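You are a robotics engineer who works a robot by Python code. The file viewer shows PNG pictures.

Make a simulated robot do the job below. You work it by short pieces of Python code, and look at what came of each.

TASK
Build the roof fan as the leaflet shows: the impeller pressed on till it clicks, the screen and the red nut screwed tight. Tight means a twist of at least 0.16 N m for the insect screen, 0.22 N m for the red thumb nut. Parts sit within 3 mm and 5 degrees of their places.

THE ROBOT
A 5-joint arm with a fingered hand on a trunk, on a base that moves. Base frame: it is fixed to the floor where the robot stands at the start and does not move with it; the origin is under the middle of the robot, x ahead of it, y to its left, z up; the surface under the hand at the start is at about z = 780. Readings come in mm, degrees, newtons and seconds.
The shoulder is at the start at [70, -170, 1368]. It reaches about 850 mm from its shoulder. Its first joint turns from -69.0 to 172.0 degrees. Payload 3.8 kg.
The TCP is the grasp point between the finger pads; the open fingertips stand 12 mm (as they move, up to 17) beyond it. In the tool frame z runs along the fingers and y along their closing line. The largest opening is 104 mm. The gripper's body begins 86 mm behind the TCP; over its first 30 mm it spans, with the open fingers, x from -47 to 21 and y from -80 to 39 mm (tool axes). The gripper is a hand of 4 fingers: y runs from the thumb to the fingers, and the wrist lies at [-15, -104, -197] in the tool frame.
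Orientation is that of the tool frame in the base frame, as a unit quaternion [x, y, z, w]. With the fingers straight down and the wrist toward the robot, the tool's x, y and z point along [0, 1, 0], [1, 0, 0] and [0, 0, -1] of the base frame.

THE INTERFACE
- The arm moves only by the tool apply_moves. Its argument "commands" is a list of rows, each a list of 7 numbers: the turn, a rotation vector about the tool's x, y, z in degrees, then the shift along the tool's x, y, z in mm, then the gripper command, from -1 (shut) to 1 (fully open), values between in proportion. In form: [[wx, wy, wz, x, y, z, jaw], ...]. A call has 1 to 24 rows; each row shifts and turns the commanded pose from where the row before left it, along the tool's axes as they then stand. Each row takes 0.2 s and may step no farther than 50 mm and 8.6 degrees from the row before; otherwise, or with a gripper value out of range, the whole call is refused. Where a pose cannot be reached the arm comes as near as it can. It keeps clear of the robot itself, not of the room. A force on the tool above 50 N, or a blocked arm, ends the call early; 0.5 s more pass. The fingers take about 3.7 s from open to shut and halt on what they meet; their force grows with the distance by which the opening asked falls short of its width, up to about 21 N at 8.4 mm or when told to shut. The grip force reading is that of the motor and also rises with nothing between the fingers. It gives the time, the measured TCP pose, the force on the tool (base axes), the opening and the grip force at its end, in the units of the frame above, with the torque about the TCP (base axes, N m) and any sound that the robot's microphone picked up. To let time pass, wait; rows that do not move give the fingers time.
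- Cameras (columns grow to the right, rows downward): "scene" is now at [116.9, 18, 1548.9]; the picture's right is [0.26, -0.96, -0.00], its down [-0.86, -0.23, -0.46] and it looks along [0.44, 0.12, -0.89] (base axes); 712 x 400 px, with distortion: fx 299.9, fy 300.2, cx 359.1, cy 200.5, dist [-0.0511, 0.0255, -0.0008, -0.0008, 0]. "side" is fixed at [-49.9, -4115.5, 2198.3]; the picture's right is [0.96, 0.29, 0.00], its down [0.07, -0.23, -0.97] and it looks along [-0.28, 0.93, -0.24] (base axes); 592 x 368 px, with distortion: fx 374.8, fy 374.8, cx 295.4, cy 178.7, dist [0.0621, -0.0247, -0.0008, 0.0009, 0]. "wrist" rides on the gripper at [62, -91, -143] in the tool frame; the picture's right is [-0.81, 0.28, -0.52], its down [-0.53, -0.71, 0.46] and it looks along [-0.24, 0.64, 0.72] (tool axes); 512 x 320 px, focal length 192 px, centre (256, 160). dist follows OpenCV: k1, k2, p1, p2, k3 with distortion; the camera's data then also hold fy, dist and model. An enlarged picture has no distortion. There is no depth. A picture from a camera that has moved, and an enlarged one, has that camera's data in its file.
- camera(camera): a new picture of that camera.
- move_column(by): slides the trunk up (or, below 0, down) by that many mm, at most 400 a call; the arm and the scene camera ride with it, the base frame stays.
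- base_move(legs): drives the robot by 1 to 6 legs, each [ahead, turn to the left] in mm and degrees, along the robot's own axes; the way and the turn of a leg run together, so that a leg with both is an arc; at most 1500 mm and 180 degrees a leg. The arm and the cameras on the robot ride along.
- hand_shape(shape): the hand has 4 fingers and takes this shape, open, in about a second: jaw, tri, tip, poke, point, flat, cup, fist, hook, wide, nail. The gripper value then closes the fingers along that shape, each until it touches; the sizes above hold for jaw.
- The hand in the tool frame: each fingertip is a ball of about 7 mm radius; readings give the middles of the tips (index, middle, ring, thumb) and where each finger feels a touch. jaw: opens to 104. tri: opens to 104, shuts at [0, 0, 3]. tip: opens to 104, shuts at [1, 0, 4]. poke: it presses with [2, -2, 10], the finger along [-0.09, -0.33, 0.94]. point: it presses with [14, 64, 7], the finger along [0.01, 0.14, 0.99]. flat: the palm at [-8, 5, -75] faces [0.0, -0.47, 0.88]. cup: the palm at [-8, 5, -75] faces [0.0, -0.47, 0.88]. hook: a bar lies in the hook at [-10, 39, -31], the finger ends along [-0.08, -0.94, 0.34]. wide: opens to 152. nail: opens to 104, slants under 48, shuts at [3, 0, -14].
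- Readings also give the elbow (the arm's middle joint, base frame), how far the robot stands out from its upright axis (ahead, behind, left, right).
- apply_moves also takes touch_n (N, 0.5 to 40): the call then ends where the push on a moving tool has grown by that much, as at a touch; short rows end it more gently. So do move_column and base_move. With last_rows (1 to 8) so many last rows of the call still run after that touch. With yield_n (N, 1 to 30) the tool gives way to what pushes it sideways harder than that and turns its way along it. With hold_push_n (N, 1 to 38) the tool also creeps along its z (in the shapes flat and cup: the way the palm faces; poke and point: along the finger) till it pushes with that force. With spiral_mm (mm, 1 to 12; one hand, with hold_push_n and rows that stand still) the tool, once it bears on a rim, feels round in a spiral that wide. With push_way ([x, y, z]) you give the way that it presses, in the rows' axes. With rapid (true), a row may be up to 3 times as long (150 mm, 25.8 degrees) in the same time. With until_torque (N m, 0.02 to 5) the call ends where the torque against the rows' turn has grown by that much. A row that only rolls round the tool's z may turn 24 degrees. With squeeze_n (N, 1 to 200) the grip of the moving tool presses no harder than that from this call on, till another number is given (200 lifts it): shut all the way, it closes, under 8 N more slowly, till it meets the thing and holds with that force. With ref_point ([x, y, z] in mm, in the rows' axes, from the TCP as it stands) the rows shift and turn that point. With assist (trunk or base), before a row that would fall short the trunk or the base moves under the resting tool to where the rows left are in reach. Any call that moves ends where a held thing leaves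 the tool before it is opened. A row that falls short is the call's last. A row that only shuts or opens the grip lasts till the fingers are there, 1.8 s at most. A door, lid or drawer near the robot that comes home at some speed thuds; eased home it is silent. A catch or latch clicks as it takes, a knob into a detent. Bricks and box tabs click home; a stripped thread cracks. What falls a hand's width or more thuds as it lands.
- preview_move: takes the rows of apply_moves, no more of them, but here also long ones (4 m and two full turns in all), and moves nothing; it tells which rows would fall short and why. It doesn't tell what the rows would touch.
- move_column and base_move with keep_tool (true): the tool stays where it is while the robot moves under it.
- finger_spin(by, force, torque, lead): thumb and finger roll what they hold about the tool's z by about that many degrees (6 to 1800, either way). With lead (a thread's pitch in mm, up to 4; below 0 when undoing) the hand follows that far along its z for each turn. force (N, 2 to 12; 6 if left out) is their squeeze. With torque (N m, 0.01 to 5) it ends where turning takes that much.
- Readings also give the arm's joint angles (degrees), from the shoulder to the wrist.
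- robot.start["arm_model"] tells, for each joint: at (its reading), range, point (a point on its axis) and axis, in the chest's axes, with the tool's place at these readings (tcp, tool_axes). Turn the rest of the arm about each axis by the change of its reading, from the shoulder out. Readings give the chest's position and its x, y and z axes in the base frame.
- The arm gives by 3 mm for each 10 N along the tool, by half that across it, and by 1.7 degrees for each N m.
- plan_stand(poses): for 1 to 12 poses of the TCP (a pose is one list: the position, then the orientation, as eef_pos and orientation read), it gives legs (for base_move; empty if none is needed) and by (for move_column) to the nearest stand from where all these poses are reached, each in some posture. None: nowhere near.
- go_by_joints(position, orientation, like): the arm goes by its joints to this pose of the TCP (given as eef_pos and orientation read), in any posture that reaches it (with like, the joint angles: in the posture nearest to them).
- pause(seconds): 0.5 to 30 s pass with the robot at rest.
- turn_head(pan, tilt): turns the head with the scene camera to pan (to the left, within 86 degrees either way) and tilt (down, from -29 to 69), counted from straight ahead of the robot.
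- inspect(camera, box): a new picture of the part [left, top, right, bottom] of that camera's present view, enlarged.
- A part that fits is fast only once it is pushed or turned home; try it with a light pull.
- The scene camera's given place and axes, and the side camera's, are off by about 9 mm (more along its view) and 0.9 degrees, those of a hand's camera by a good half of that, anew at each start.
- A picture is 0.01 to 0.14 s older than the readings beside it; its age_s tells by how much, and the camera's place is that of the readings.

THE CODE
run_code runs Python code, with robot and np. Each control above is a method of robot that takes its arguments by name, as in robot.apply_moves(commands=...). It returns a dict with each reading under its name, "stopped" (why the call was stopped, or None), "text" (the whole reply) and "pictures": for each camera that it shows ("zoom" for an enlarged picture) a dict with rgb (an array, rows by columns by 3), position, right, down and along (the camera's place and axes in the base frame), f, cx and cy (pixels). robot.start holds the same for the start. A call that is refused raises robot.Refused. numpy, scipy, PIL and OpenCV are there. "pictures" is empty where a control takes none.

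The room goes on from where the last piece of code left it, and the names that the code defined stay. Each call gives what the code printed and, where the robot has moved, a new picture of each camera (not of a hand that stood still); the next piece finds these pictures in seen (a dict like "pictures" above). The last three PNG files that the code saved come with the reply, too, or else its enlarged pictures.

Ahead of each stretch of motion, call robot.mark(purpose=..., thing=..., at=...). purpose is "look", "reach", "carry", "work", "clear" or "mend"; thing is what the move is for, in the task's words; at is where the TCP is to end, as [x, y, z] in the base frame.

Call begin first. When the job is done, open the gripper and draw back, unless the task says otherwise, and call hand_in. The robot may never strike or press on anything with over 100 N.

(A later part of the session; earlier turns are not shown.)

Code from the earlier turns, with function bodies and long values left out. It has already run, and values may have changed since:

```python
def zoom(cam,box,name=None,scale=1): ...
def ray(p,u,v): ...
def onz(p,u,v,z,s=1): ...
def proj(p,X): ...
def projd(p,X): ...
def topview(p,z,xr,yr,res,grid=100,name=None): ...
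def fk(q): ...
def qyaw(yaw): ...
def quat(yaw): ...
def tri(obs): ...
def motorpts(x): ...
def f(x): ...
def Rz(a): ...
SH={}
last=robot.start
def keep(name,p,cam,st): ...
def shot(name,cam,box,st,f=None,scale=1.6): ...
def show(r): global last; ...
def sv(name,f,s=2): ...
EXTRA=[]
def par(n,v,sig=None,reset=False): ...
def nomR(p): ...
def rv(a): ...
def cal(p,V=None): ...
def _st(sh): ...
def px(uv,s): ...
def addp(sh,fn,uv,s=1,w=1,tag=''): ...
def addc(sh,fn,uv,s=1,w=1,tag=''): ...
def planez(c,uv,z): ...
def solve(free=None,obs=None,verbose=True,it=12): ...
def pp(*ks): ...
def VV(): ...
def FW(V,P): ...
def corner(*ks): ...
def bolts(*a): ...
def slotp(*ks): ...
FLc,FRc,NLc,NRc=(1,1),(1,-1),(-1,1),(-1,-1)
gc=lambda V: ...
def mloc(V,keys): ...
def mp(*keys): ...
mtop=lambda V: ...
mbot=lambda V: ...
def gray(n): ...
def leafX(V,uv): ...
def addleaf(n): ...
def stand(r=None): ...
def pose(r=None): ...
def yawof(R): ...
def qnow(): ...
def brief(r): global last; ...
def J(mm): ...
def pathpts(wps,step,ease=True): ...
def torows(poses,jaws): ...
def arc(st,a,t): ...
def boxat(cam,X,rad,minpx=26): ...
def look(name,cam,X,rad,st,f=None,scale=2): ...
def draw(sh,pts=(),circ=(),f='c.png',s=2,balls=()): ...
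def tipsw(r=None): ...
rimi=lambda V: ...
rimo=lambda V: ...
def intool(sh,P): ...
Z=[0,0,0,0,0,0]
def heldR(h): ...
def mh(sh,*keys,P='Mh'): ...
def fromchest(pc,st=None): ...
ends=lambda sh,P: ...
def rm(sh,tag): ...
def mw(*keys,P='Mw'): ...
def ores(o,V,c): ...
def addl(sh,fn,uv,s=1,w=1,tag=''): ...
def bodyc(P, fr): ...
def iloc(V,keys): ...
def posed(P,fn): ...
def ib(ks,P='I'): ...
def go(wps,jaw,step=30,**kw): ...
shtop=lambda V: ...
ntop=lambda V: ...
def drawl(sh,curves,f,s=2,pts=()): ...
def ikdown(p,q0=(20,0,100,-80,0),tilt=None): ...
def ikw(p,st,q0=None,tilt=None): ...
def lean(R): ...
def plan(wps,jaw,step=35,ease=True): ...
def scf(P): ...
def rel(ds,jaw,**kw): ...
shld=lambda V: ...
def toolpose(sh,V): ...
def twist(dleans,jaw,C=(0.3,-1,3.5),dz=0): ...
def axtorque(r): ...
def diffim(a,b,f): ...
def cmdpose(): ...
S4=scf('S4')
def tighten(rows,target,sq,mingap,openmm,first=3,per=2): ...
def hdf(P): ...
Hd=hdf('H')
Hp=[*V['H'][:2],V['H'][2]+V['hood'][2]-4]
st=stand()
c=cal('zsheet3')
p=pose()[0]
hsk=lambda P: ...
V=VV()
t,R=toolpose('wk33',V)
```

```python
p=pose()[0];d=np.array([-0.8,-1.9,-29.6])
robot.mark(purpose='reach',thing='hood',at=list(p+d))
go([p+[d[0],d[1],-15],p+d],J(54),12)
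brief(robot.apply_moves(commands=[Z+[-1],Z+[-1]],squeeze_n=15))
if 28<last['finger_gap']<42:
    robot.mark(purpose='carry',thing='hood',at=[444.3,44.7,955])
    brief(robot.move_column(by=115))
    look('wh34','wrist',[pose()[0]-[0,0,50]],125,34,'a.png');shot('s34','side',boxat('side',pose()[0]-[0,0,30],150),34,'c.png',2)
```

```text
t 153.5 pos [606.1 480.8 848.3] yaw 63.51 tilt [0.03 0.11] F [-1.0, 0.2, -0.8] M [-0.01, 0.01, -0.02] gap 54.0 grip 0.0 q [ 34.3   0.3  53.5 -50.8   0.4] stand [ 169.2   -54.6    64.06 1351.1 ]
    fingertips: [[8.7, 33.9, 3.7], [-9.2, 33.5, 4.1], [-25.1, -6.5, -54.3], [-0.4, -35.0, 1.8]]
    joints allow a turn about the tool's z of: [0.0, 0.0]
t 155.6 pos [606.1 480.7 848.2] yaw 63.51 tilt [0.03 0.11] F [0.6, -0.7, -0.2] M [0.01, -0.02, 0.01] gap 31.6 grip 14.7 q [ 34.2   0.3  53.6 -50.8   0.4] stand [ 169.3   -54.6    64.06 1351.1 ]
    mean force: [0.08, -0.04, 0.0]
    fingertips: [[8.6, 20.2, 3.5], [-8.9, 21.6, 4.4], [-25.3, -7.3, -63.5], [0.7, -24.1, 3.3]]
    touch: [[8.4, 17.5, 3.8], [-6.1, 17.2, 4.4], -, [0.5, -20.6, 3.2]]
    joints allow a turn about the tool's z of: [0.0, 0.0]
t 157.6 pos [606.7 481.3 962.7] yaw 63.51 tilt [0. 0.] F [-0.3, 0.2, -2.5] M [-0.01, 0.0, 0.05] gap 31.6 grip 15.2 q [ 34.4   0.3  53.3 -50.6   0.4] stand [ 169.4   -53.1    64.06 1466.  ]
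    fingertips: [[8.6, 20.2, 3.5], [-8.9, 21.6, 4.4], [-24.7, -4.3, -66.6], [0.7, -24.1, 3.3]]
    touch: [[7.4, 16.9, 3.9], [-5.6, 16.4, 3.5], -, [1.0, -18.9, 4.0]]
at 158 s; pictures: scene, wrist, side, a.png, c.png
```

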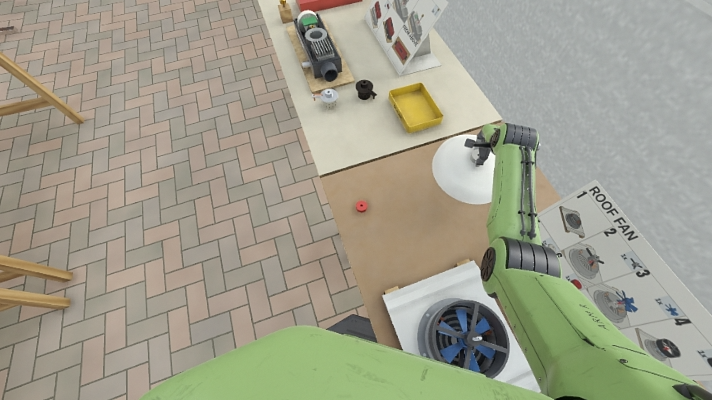

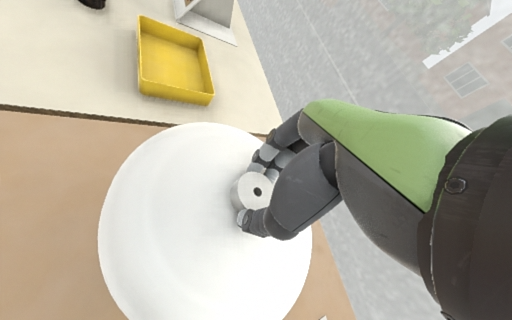

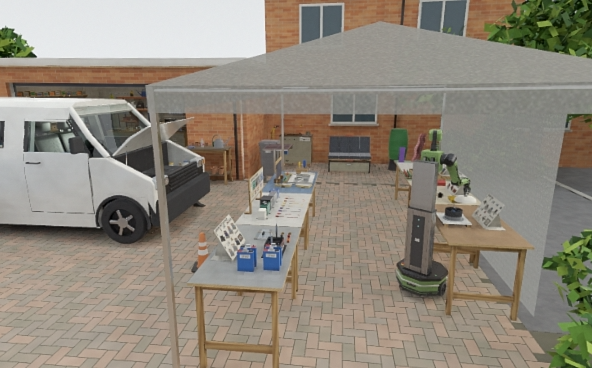

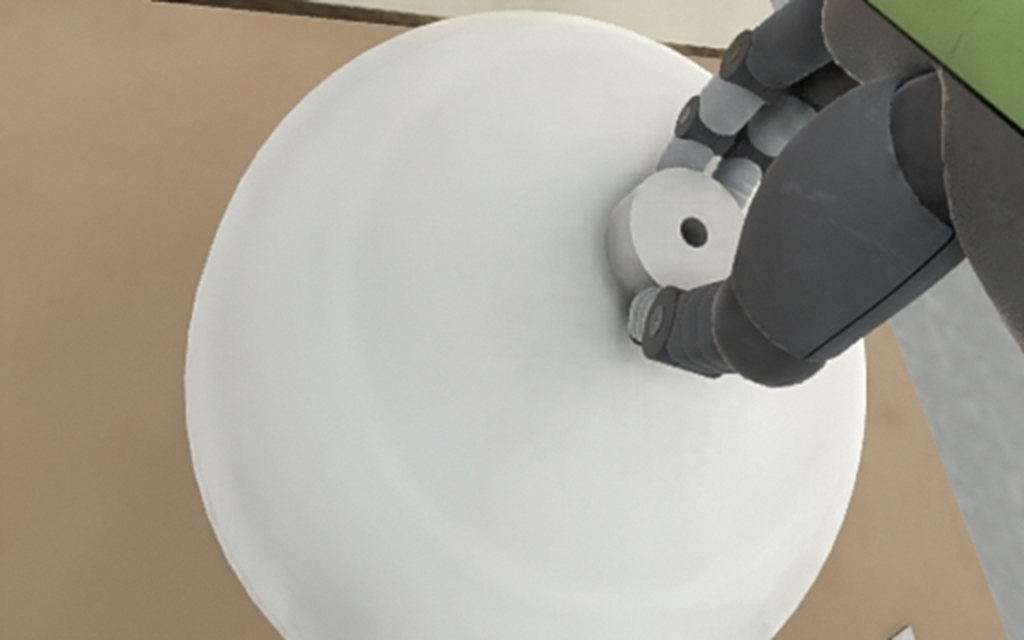

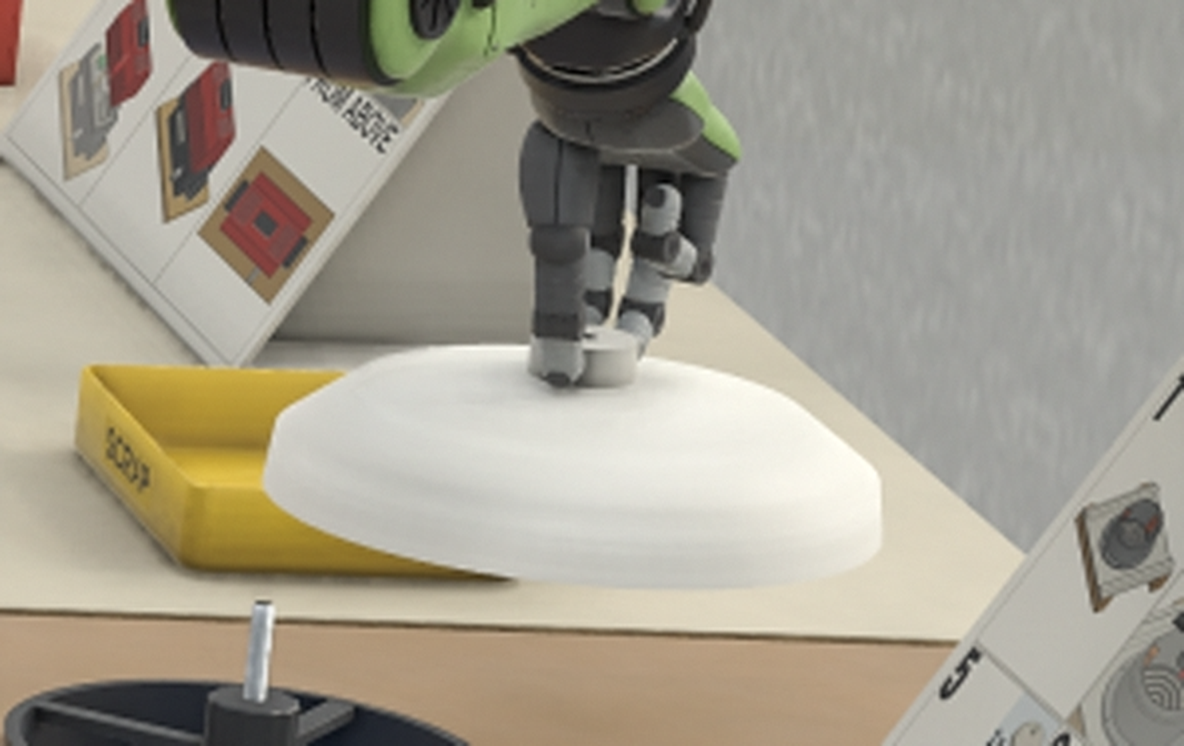

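```python
s2=arc(stand(),-150,-8);a=ikw([444.3,44.6,1056],s2);print(a)
go([fromchest(a[4])],-1,28)
brief(robot.base_move(legs=[[-150,-8]]))
go([[444.3,44.6,1035],[444.3,44.6,1002]],-1,14)
look('wh35','wrist',[pose()[0]-[0,0,50]],170,35,'a.png');look('zh35','scene',[pose()[0]-[0,0,50],[444,45,812]],150,35,'b.png');shot('s35','side',[445,200,470,221],35,'c.png',2);
```

```text
(array([-12.94,   1.81, 134.85, -84.93,   2.94]), np.float64(0.007994893469388552), np.float64(54.12055100313097), [array([ 256.85, -264.58, 1128.67]), array([ 395.23,  -48.77, 1253.21])], array([ 384.04, -163.07, -410.  ]))
t 161.2 pos [ 483.9  219.6 1059.8] yaw 62.34 tilt [ 0.08 -0.14] F [0.6, 0.0, -1.5] M [-0.01, 0.03, 0.0] gap 30.7 grip 15.2 q [-12.4   1.7 135.5 -86.2   2.7] stand [ 169.1   -53.4    64.06 1466.1 ]
    fingertips: [[9.2, 21.6, 3.7], [-8.9, 21.6, 4.4], [-24.7, -4.3, -66.6], [0.5, -24.1, 3.6]]
    touch: [[8.3, 16.7, 4.7], [-5.7, 17.6, 4.7], -, [2.4, -19.0, 2.7]]
    joints allow a turn about the tool's z of: [0.0, 0.0]
t 163.0 pos [ 443.9   42.9 1060.7] yaw 54.36 tilt [-0.04 -0.11] F [-0.1, -0.5, -1.7] M [0.03, -0.01, 0.02] gap 31.0 grip 14.4 q [-12.3   1.8 135.4 -86.3   2.7] stand [  94.4  -186.4    56.04 1465.2 ]
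    fingertips: [[9.2, 21.6, 3.7], [-8.7, 21.8, 4.1], [-24.7, -4.3, -66.6], [-0.2, -24.5, 2.3]]
    touch: [[7.2, 16.5, 4.3], [-6.1, 18.4, 3.6], -, [1.2, -19.2, 3.6]]
t 164.6 pos [ 445.5   45.4 1000.7] yaw 54.36 tilt [-0.14 -0.07] F [-0.5, -0.2, -2.1] M [-0.01, 0.0, 0.0] gap 30.9 grip 14.9 q [-16.2   1.6 125.9 -72.9   2.6] stand [  95.1  -184.6    56.04 1465.4 ]
    fingertips: [[9.2, 21.6, 3.7], [-8.6, 20.9, 4.0], [-24.7, -4.3, -66.6], [-0.9, -23.7, 3.2]]
    touch: [[6.9, 17.0, 4.5], [-6.0, 17.1, 3.9], -, [1.0, -19.0, 3.1]]
    joints allow a turn about the tool's z of: [0.0, 0.0]
at 165 s; pictures: scene, wrist, side, a.png, b.png, c.png
```

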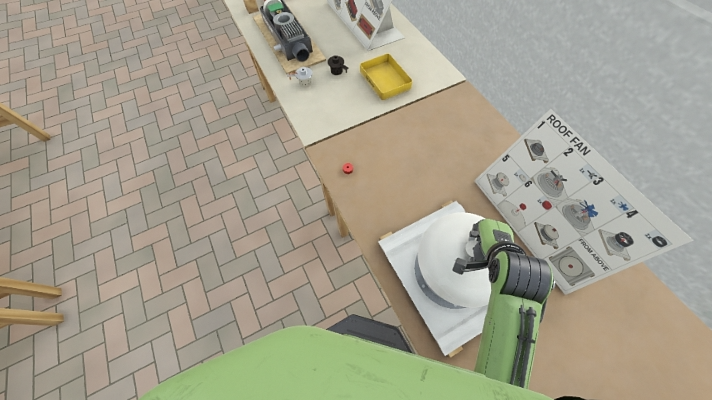

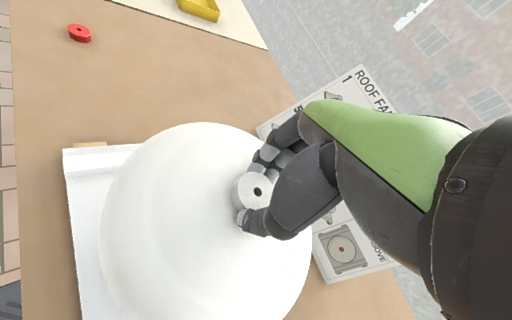

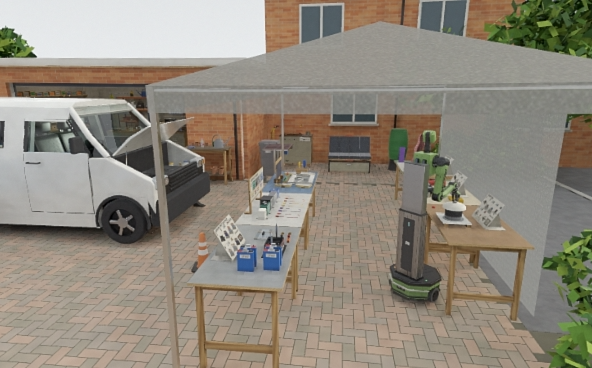

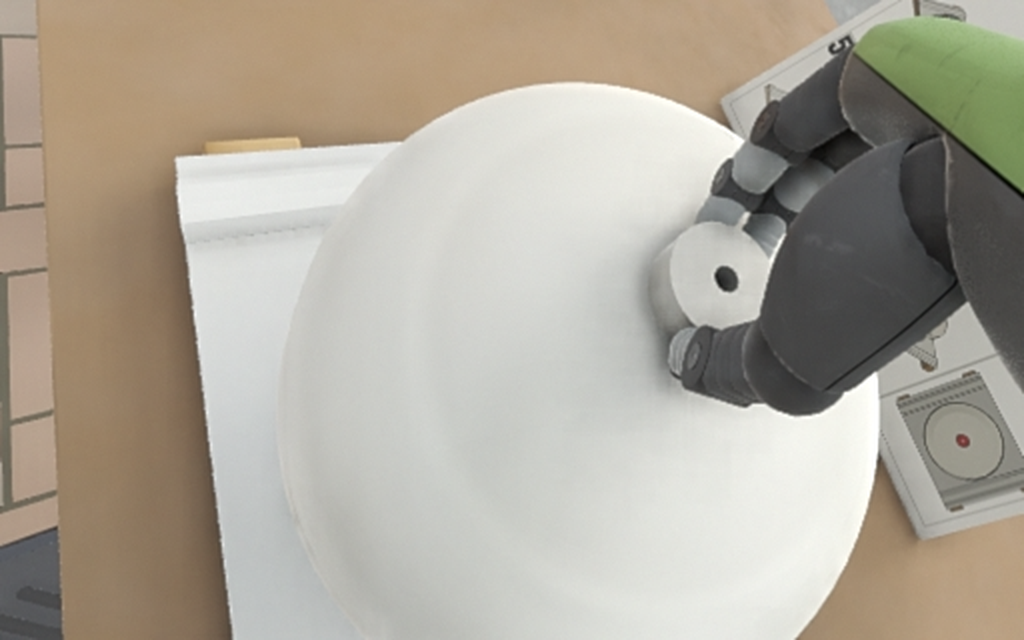

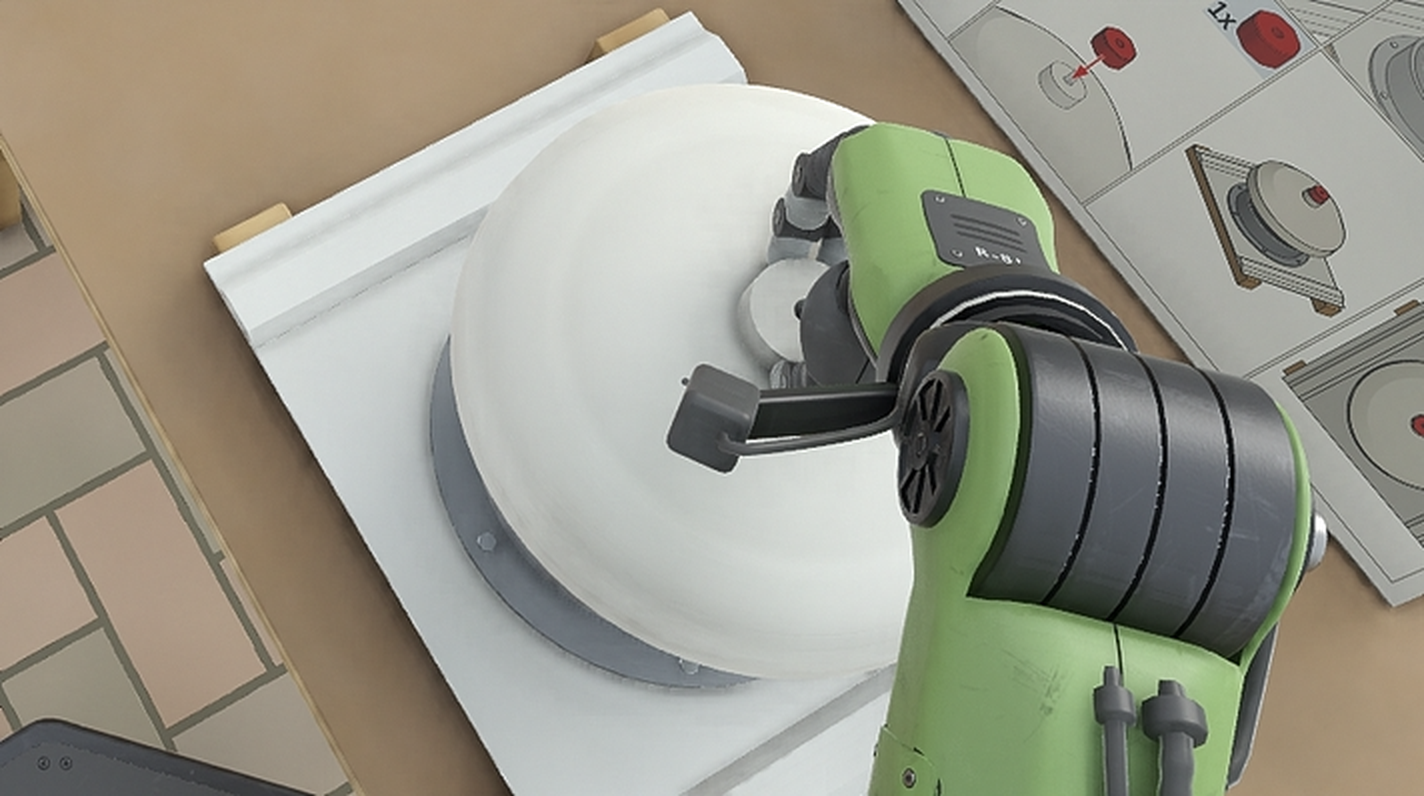

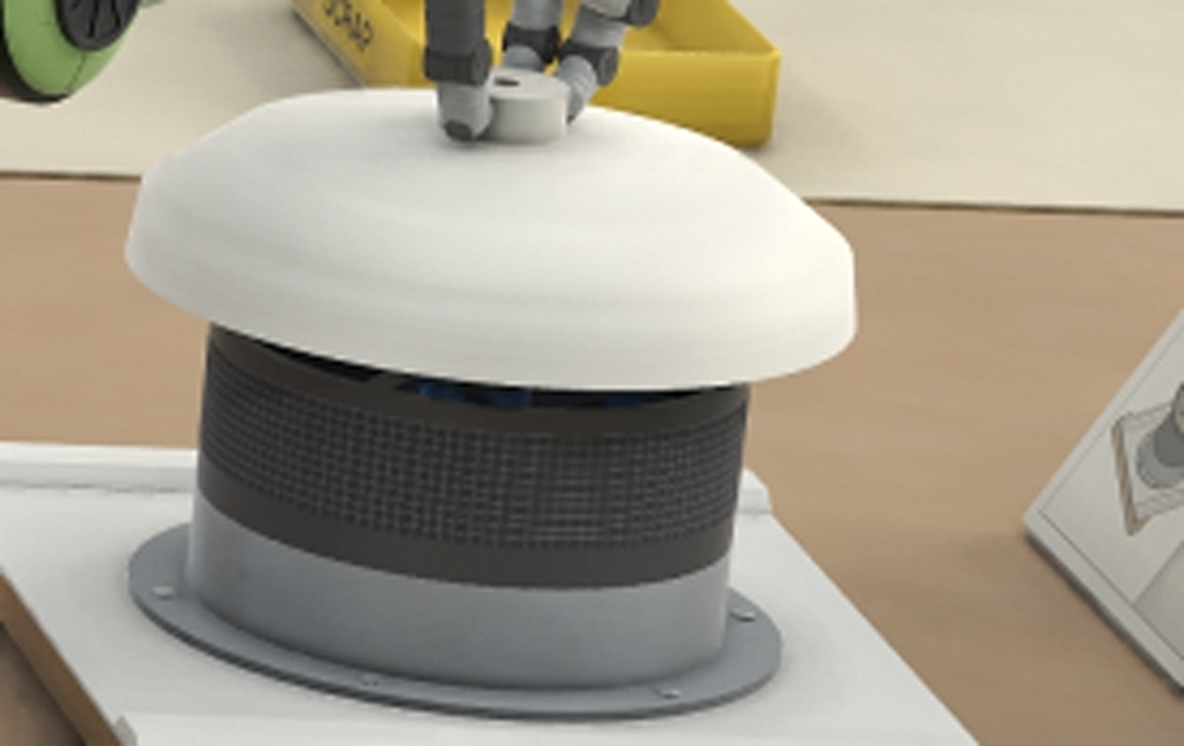

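```python
addp('wh35',corner(NLc),[(174,157)],2,tag='sh');addp('zh35',corner(NLc,FLc),[(203,263),(690,11)],2,tag='sh');addp('zh35',bolts(180),[(487,541)],2,tag='bo')
look('zl35','scene',[[690,290,785],[730,-123,785],[879,-96,1047],[800,300,1047]],10,35);addleaf('zl35')
look('wl35','wrist',[[690,290,785],[730,-123,785],[800,300,1047]],10,35);addleaf('wl35')
par('H2',[444,45,932,0,0,0],np.array([1e3,1e3,1e3,1,3,3]),reset=True);H2=hdf('H2')
addp('wh35',H2['c'],[(726,278.5)],2,1,'h');addl('wh35',hsk('H2'),[(570,82),(879,425),(830,585),(450,112),(690,108)],2,.6,'hs');addl('wh35',H2['t'],[(670,270),(718,221)],2,.5,'ht');addl('wh35',H2['r'],[(277,420)],2,.4,'hr')
addl('zh35',H2['r'],[(450,345),(600,620),(810,681),(500,517)],2,.6,'hr');addl('zh35',hsk('H2'),[(735,83),(850,107)],2,.6,'hs');addl('zh35',H2['t'],[(748,305),(795,258)],2,.5,'ht')
addp('zn33',ntop,[(879,382)],2,.7,'n')
solve(verbose=1.4);pp('H2','S4','F','nt_wrist35');V=VV();t,R=toolpose('wh35',V)
hole=posed('H2',lambda V:np.array([[0,0,50.],[0,0,V['hood'][2]]]))(V);stud=S4['s'](V)[0];print(t,hole,stud,stud-hole[0])
look('wn35','wrist',[V['N']],35,35,'a.png');draw('wn35',pts=[V['N']],f='a.png')
# side camera, local check of hole vs stud
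def sidepx(sh,uv,s=2): p=SH[sh];return (px(uv,s)[0]-[p['cx'],p['cy']])/p['f']
ps=SH['s31'];nrm=lambda X:(proj(ps,np.array(X))-[ps['cx'],ps['cy']])/ps['f']
off=sidepx('s31',(510,140))-nrm(stud);print('side resid mm',(sidepx('s35',(508,82))-off-nrm(hole[1]))*4050)
```

```text
zl35 70
wl35 15
wt3/tips:1.6 wb9/mw:1.5 zs0/sb:1.8 zs1/si:1.4 zs1/sb:1.6 zs18/sbi:1.4
H2 [444.89  44.84 932.46  -0.03  -0.52  -0.38] +- [1.07 0.75 1.82 1.   0.49 0.72]
S4 [444.21  44.58 854.23  -0.06  -0.03   0.1 ] +- [0.58 0.5  1.31 0.99 0.2  0.23]
F [444.12  44.73 813.01   9.57] +- [0.53 0.44 1.17 0.08]
nt_wrist35 [ 0.16 -0.62 -0.42] +- [0.57 0.6  0.61]
[ 445.21   44.41 1001.72] [[ 444.56   45.29  982.46]
 [ 444.42   45.49 1004.36]] [444.41  44.63 971.74] [ -0.15  -0.66 -10.72]
side resid mm [0.82 0.89]
at 165 s; pictures: a.png
```

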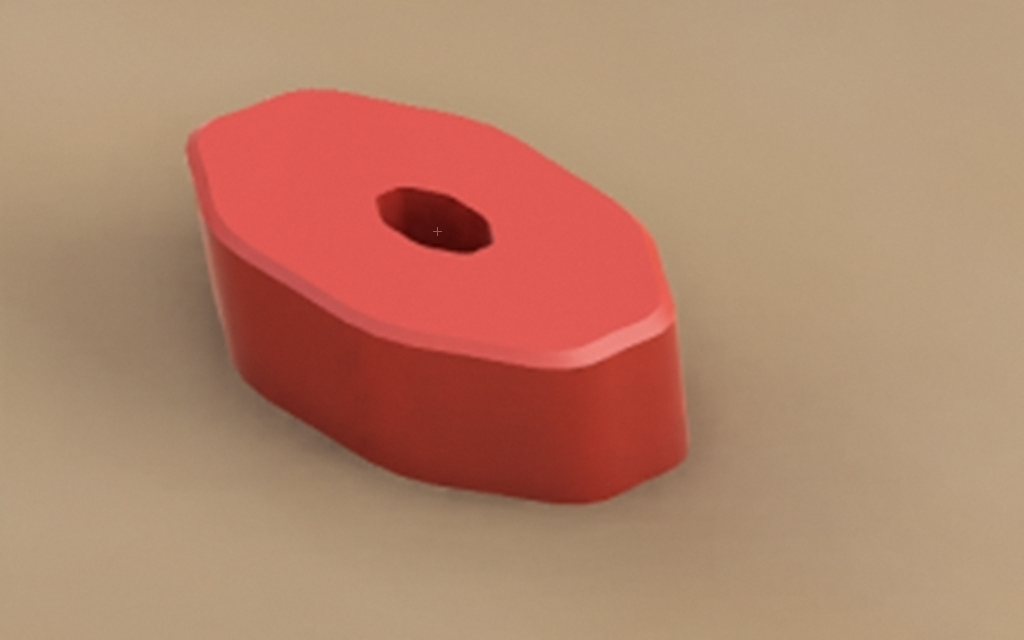

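```python
rows=rel([[-.55,-.7,-3]]+[[0,0,-2.2]]*8+[[0,0,-3.5]]*7+[[0,0,-1.8]]*7,-1)
brief(robot.apply_moves(commands=rows,touch_n=5))
look('wh36','wrist',[pose()[0]],45,36,'a.png');look('zh36','scene',[pose()[0]-[0,0,50],[444,45,812]],150,36,'b.png');shot('s36','side',[445,200,470,221],36,'c.png',2);
```

```text
t 169.0 pos [445.3  44.4 953. ] yaw 54.72 tilt [-0.03 -0.11] F [-0.5, -0.1, 0.0] M [-0.01, -0.03, -0.01] gap 31.2 grip 14.9 q [-17.5   1.4 117.3 -62.9   2.1] stand [  94.9  -184.5    56.04 1465.3 ]
    fingertips: [[9.2, 21.6, 3.7], [-9.6, 20.6, 3.8], [-24.7, -4.3, -66.6], [0.7, -24.1, 2.0]]
    touch: [[8.3, 16.8, 4.0], [-7.3, 16.1, 3.6], -, [2.1, -19.3, 2.0]]
    joints allow a turn about the tool's z of: [0.0, 0.0]
    stopped in row 20: the force on the tool changed by as much as was asked; the commanded pose now lies on the row's line, as far along as the tool got
at 169 s; pictures: scene, wrist, side, a.png, b.png, c.png
```

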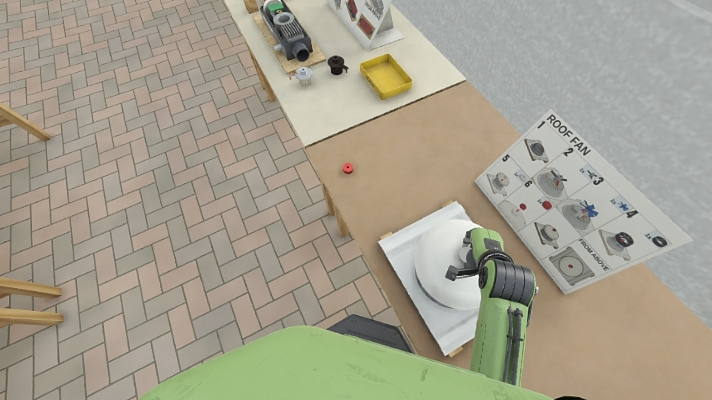

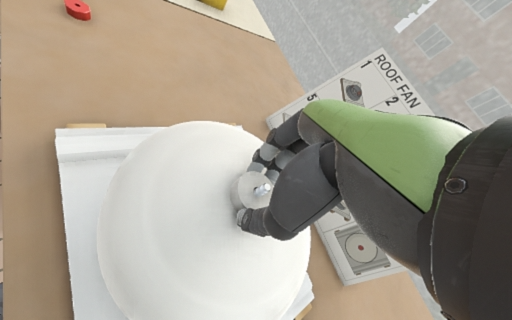

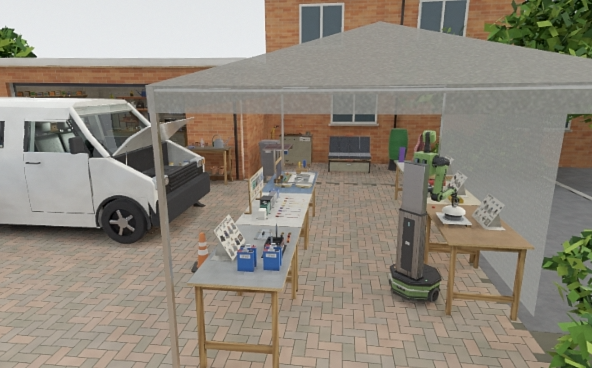

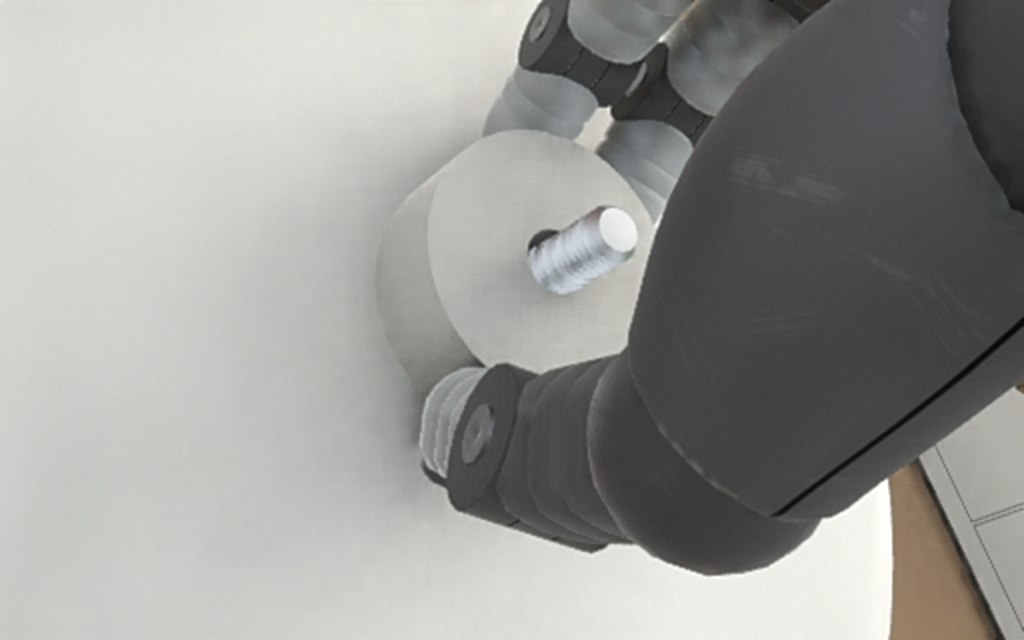

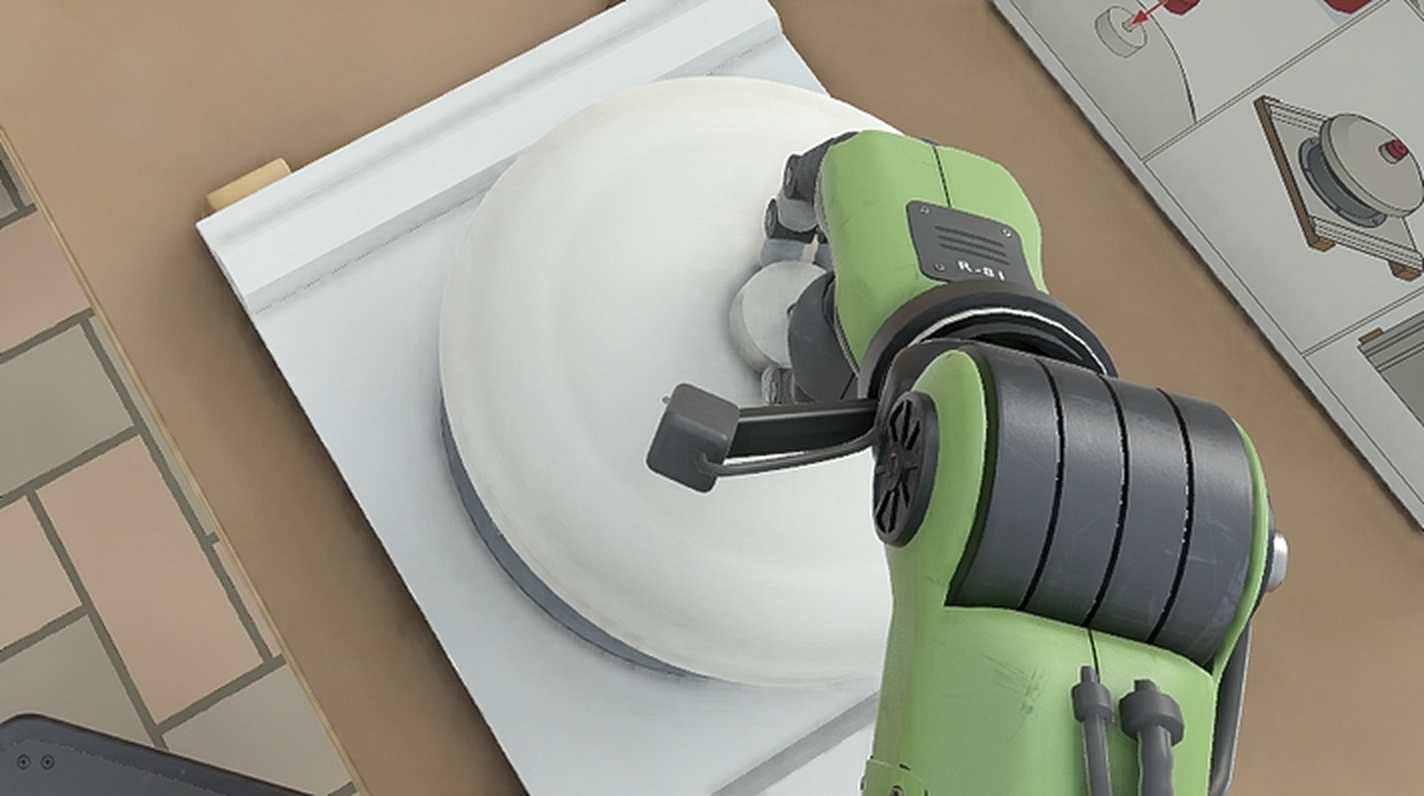

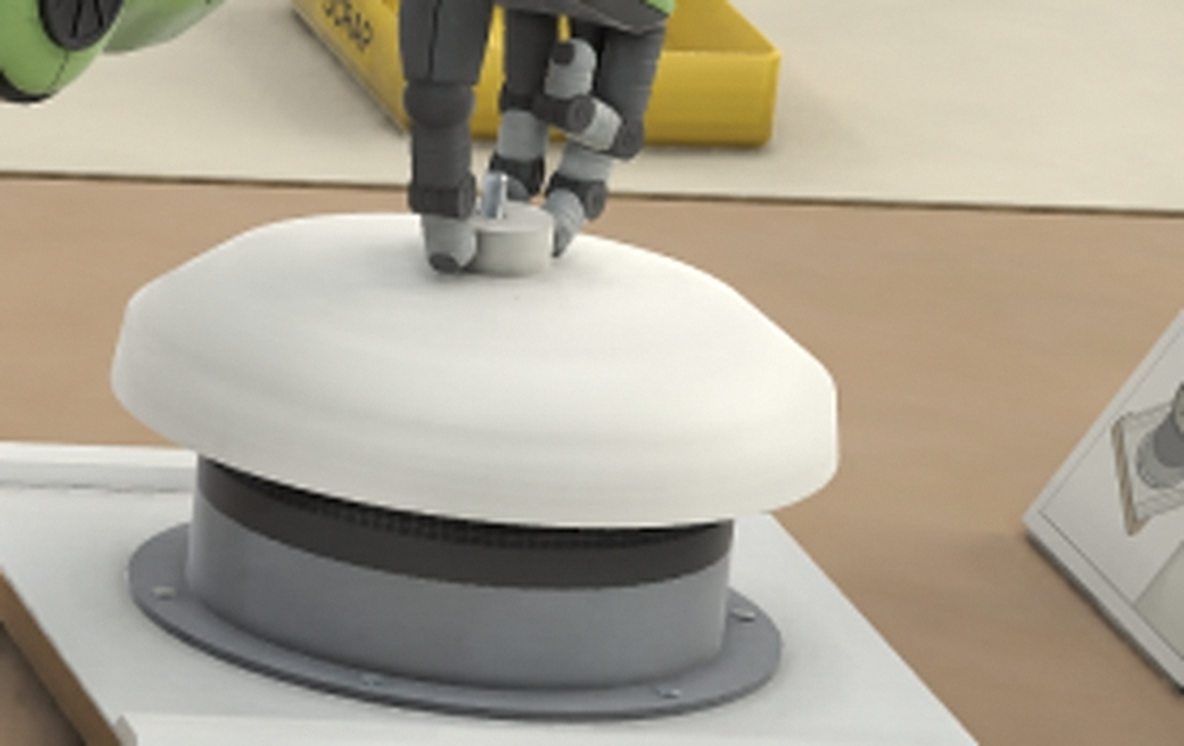

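```python
addp('wn35',ntop,[(434,220)],2,.5,'n');solve(verbose=False);V=VV();pp('N')
vs=planez(cal('zn33'),px([(879,217),(1077,382),(682,386),(1012,262),(742,268)],2),V['N'][2]-.7)-V['N'];print(np.degrees(np.arctan2(vs[:,1],vs[:,0]))%45,np.linalg.norm(vs[:,:2],axis=1))
for a_,t_ in ((170,34),(170,38),(200,34),(150,34)): s2=arc(stand(),a_,t_);print(np.array(s2),ikw([*V['N'][:2],794],s2)[:3])
p=pose()[0]
robot.mark(purpose='clear',thing='hood',at=[p[0],p[1],998])
brief(robot.apply_moves(commands=[Z+[J(56)]]+plan([[p[0],p[1],998]],J(56),step=18)))
look('wh37','wrist',[[444,45,960]],45,37,'a.png');shot('s37','side',[445,200,470,221],37,'c.png',2)
look('wH37','wrist',[[444,45,900]],170,37,'b.png');look('wl37','wrist',[[690,290,785],[730,-123,785],[800,300,1047]],10,37);addleaf('wl37')
```

```text
N [273.9  471.7  795.89] +- [0.81 1.15 1.44]
[34.46 35.73 34.48 36.24 34.92] [17.83 18.13 18.02 17.89 17.7 ]
[ 143.77  -24.27   90.04 1465.3 ] (array([  7.78,  -2.07,  58.29, -29.12,  -3.4 ]), np.float64(0.00799489346945404), np.float64(93.03639698996349))
[ 137.99  -23.26   94.04 1465.3 ] (array([  5.22,   1.41,  61.6 , -29.84,   2.35]), np.float64(0.007994893469387436), np.float64(92.0396062748046))
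[ 152.39    4.01   90.04 1465.3 ] (array([  2.52,  -2.97,  64.75, -30.37,  -4.93]), np.float64(0.007994893469387757), np.float64(94.10963668706488))
[ 138.02  -43.12   90.04 1465.3 ] (array([ 11.59,  -1.52,  53.18, -27.79,  -2.46]), np.float64(0.00799489346952091), np.float64(92.30927403411282))
t 172.0 pos [446.2  44.2 998.2] yaw 54.62 tilt [ 0.15 -0.29] F [0.3, -0.3, -0.5] M [0.01, 0.0, 0.02] gap 55.5 grip 0.2 q [-16.4   1.9 125.5 -72.3   2.5] stand [  95.   -184.5    56.04 1465.4 ]
    fingertips: [[9.5, 35.0, 4.1], [-9.0, 35.3, 3.8], [-24.6, -7.0, -55.6], [-0.5, -36.5, 3.7]]
    joints allow a turn about the tool's z of: [0.0, 0.0]
wl37 15
at 172 s; pictures: scene, wrist, side, a.png, c.png, b.png
```

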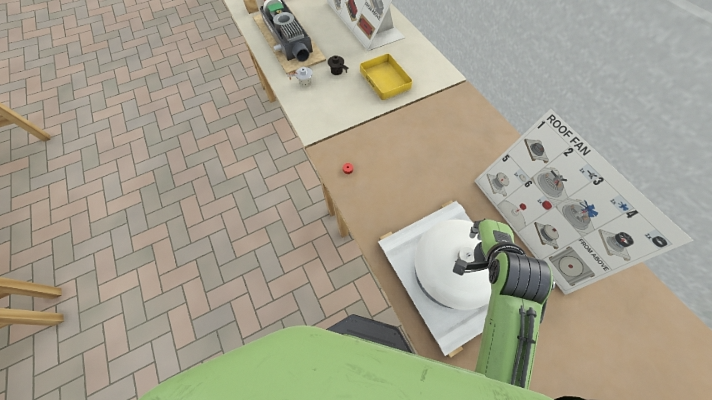

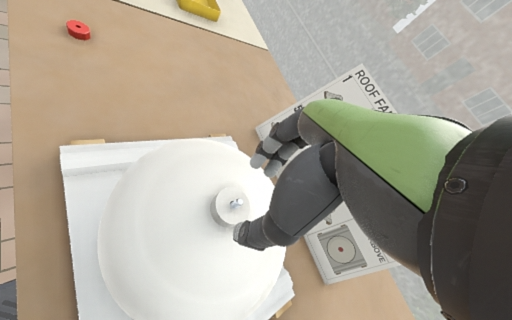

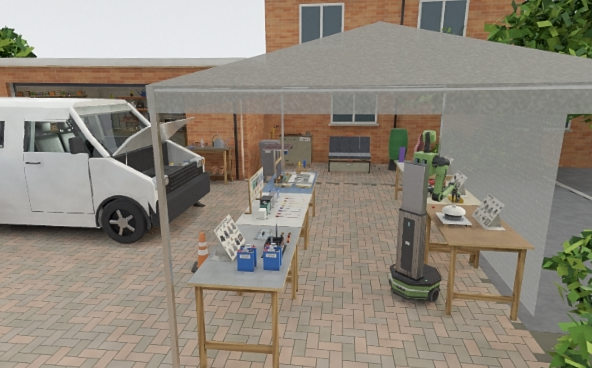

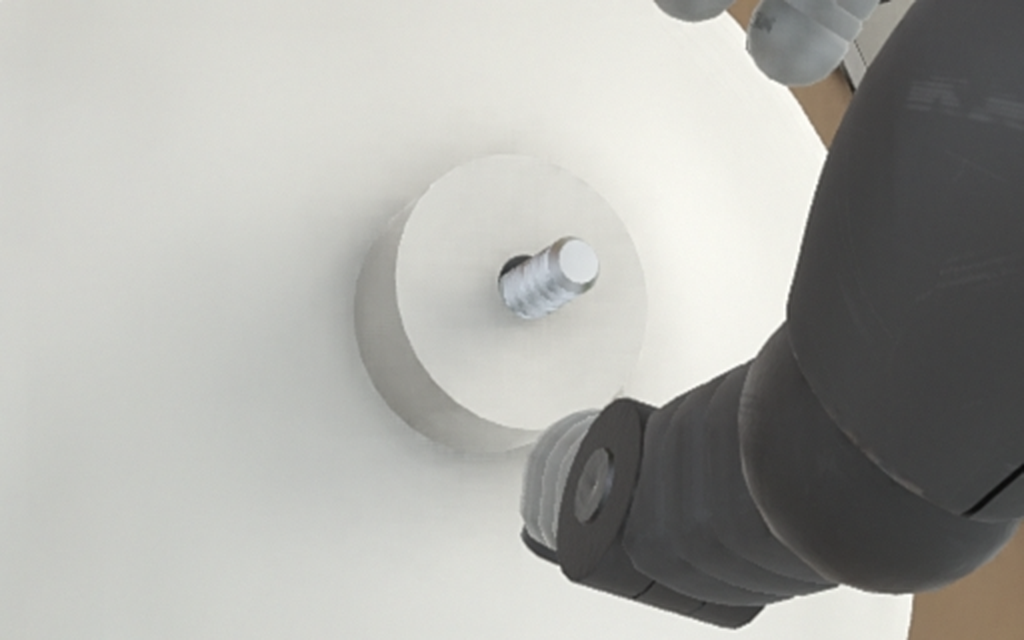

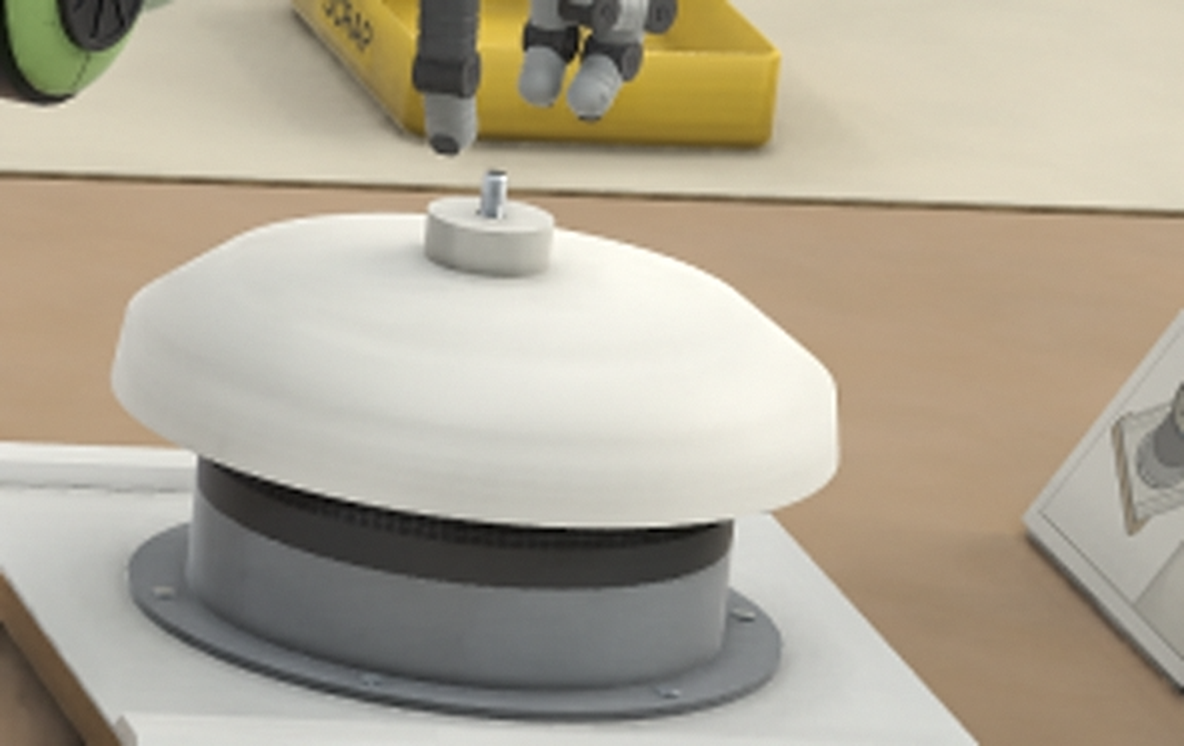

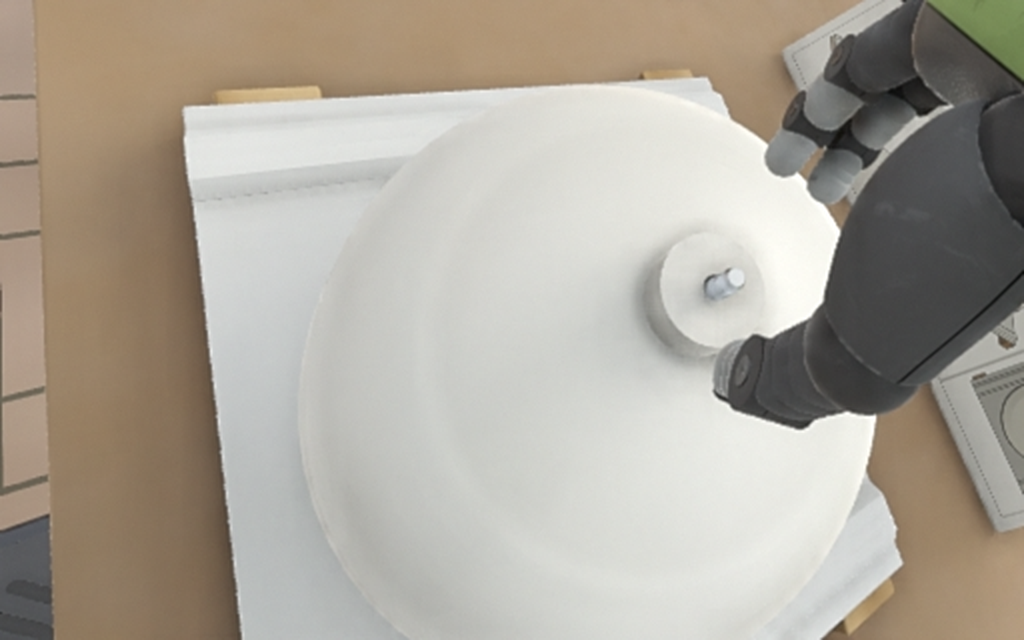

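```python
addp('wH37',corner(NLc,FLc,FRc),[(183,106),(708,76),(903,564)],2,tag='sh')
par('stud',[444.4,44.6,971.7]);studp=lambda V:[V['stud']];EXTRA.append(lambda V:(V['stud']-S4['s'](V)[0])/0.4)
addp('wh37',studp,[(578,261)],2,1,'stud')
par('H3',[444,45,884,0,0,0],np.array([1e3,1e3,1e3,1,1,1]),reset=True);H3=hdf('H3')
addl('wh37',H3['t'],[(395,270),(505,153),(647,305),(535,430),(440,385)],2,.5,'ht');addl('wh37',H3['b'],[(354,310),(400,418)],2,.5,'hb');addl('wH37',hsk('H3'),[(590,84),(875,410),(820,575),(480,114)],2,.6,'hs')
robot.mark(purpose='reach',thing='red thumb nut',at=[*V['N'][:2],794.3])
brief(robot.base_move(legs=[[180,35]]))
brief(robot.hand_shape(shape='tip'))
go([[*V['N'][:2],900],[*V['N'][:2],824]],J(50),28)
look('wn38','wrist',[V['N']],40,38,'a.png');look('zh38','scene',[[444,45,930]],130,38,'b.png');
```

```text
t 178.2 pos [331.7 343.  998.5] yaw 85.41 tilt [ 0.22 -0.12] F [0.5, -0.6, 0.8] M [-0.02, 0.03, 0.02] gap 55.5 grip 0.0 q [-16.3   1.8 125.5 -72.3   2.4] stand [ 146.    -32.     86.83 1463.9 ]
    fingertips: [[9.5, 35.0, 4.1], [-9.0, 35.3, 3.8], [-24.6, -7.0, -55.6], [-0.5, -36.5, 3.7]]
    stops so far: 1
    stopped in leg 1: the robot was blocked (the scanner: something stands in the base's way); the commanded pose is now the measured one
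t 179.1 pos [331.7 343.  998.5] yaw 85.41 tilt [ 0.22 -0.12] F [0.0, -0.6, 0.6] M [0.01, 0.0, 0.01] gap 101.7 grip 0.0 q [-16.3   1.8 125.5 -72.3   2.5] stand [ 146.    -32.     86.82 1463.9 ]
    fingertips: [[1.1, 56.9, 3.2], [-8.8, -3.8, -41.8], [-24.6, -7.0, -55.6], [0.2, -58.5, 1.9]]
    stops so far: 1
t 182.0 pos [271.3 471.  823.1] yaw 94.24 tilt [ 0.   -0.11] F [-0.6, -0.3, 0.2] M [0.0, 0.0, 0.01] gap 49.8 grip 0.1 q [  8.2  -5.1  64.  -35.6  -8.4] stand [ 146.    -32.     86.82 1463.9 ]
    fingertips: [[-0.7, 31.9, 3.8], [-9.5, -4.2, -47.7], [-24.6, -7.0, -55.6], [0.4, -33.1, 2.9]]
    joints allow a turn about the tool's z of: [0.0, 0.0]
    stops so far: 1
at 182 s; pictures: scene, wrist, side, a.png, b.png
```

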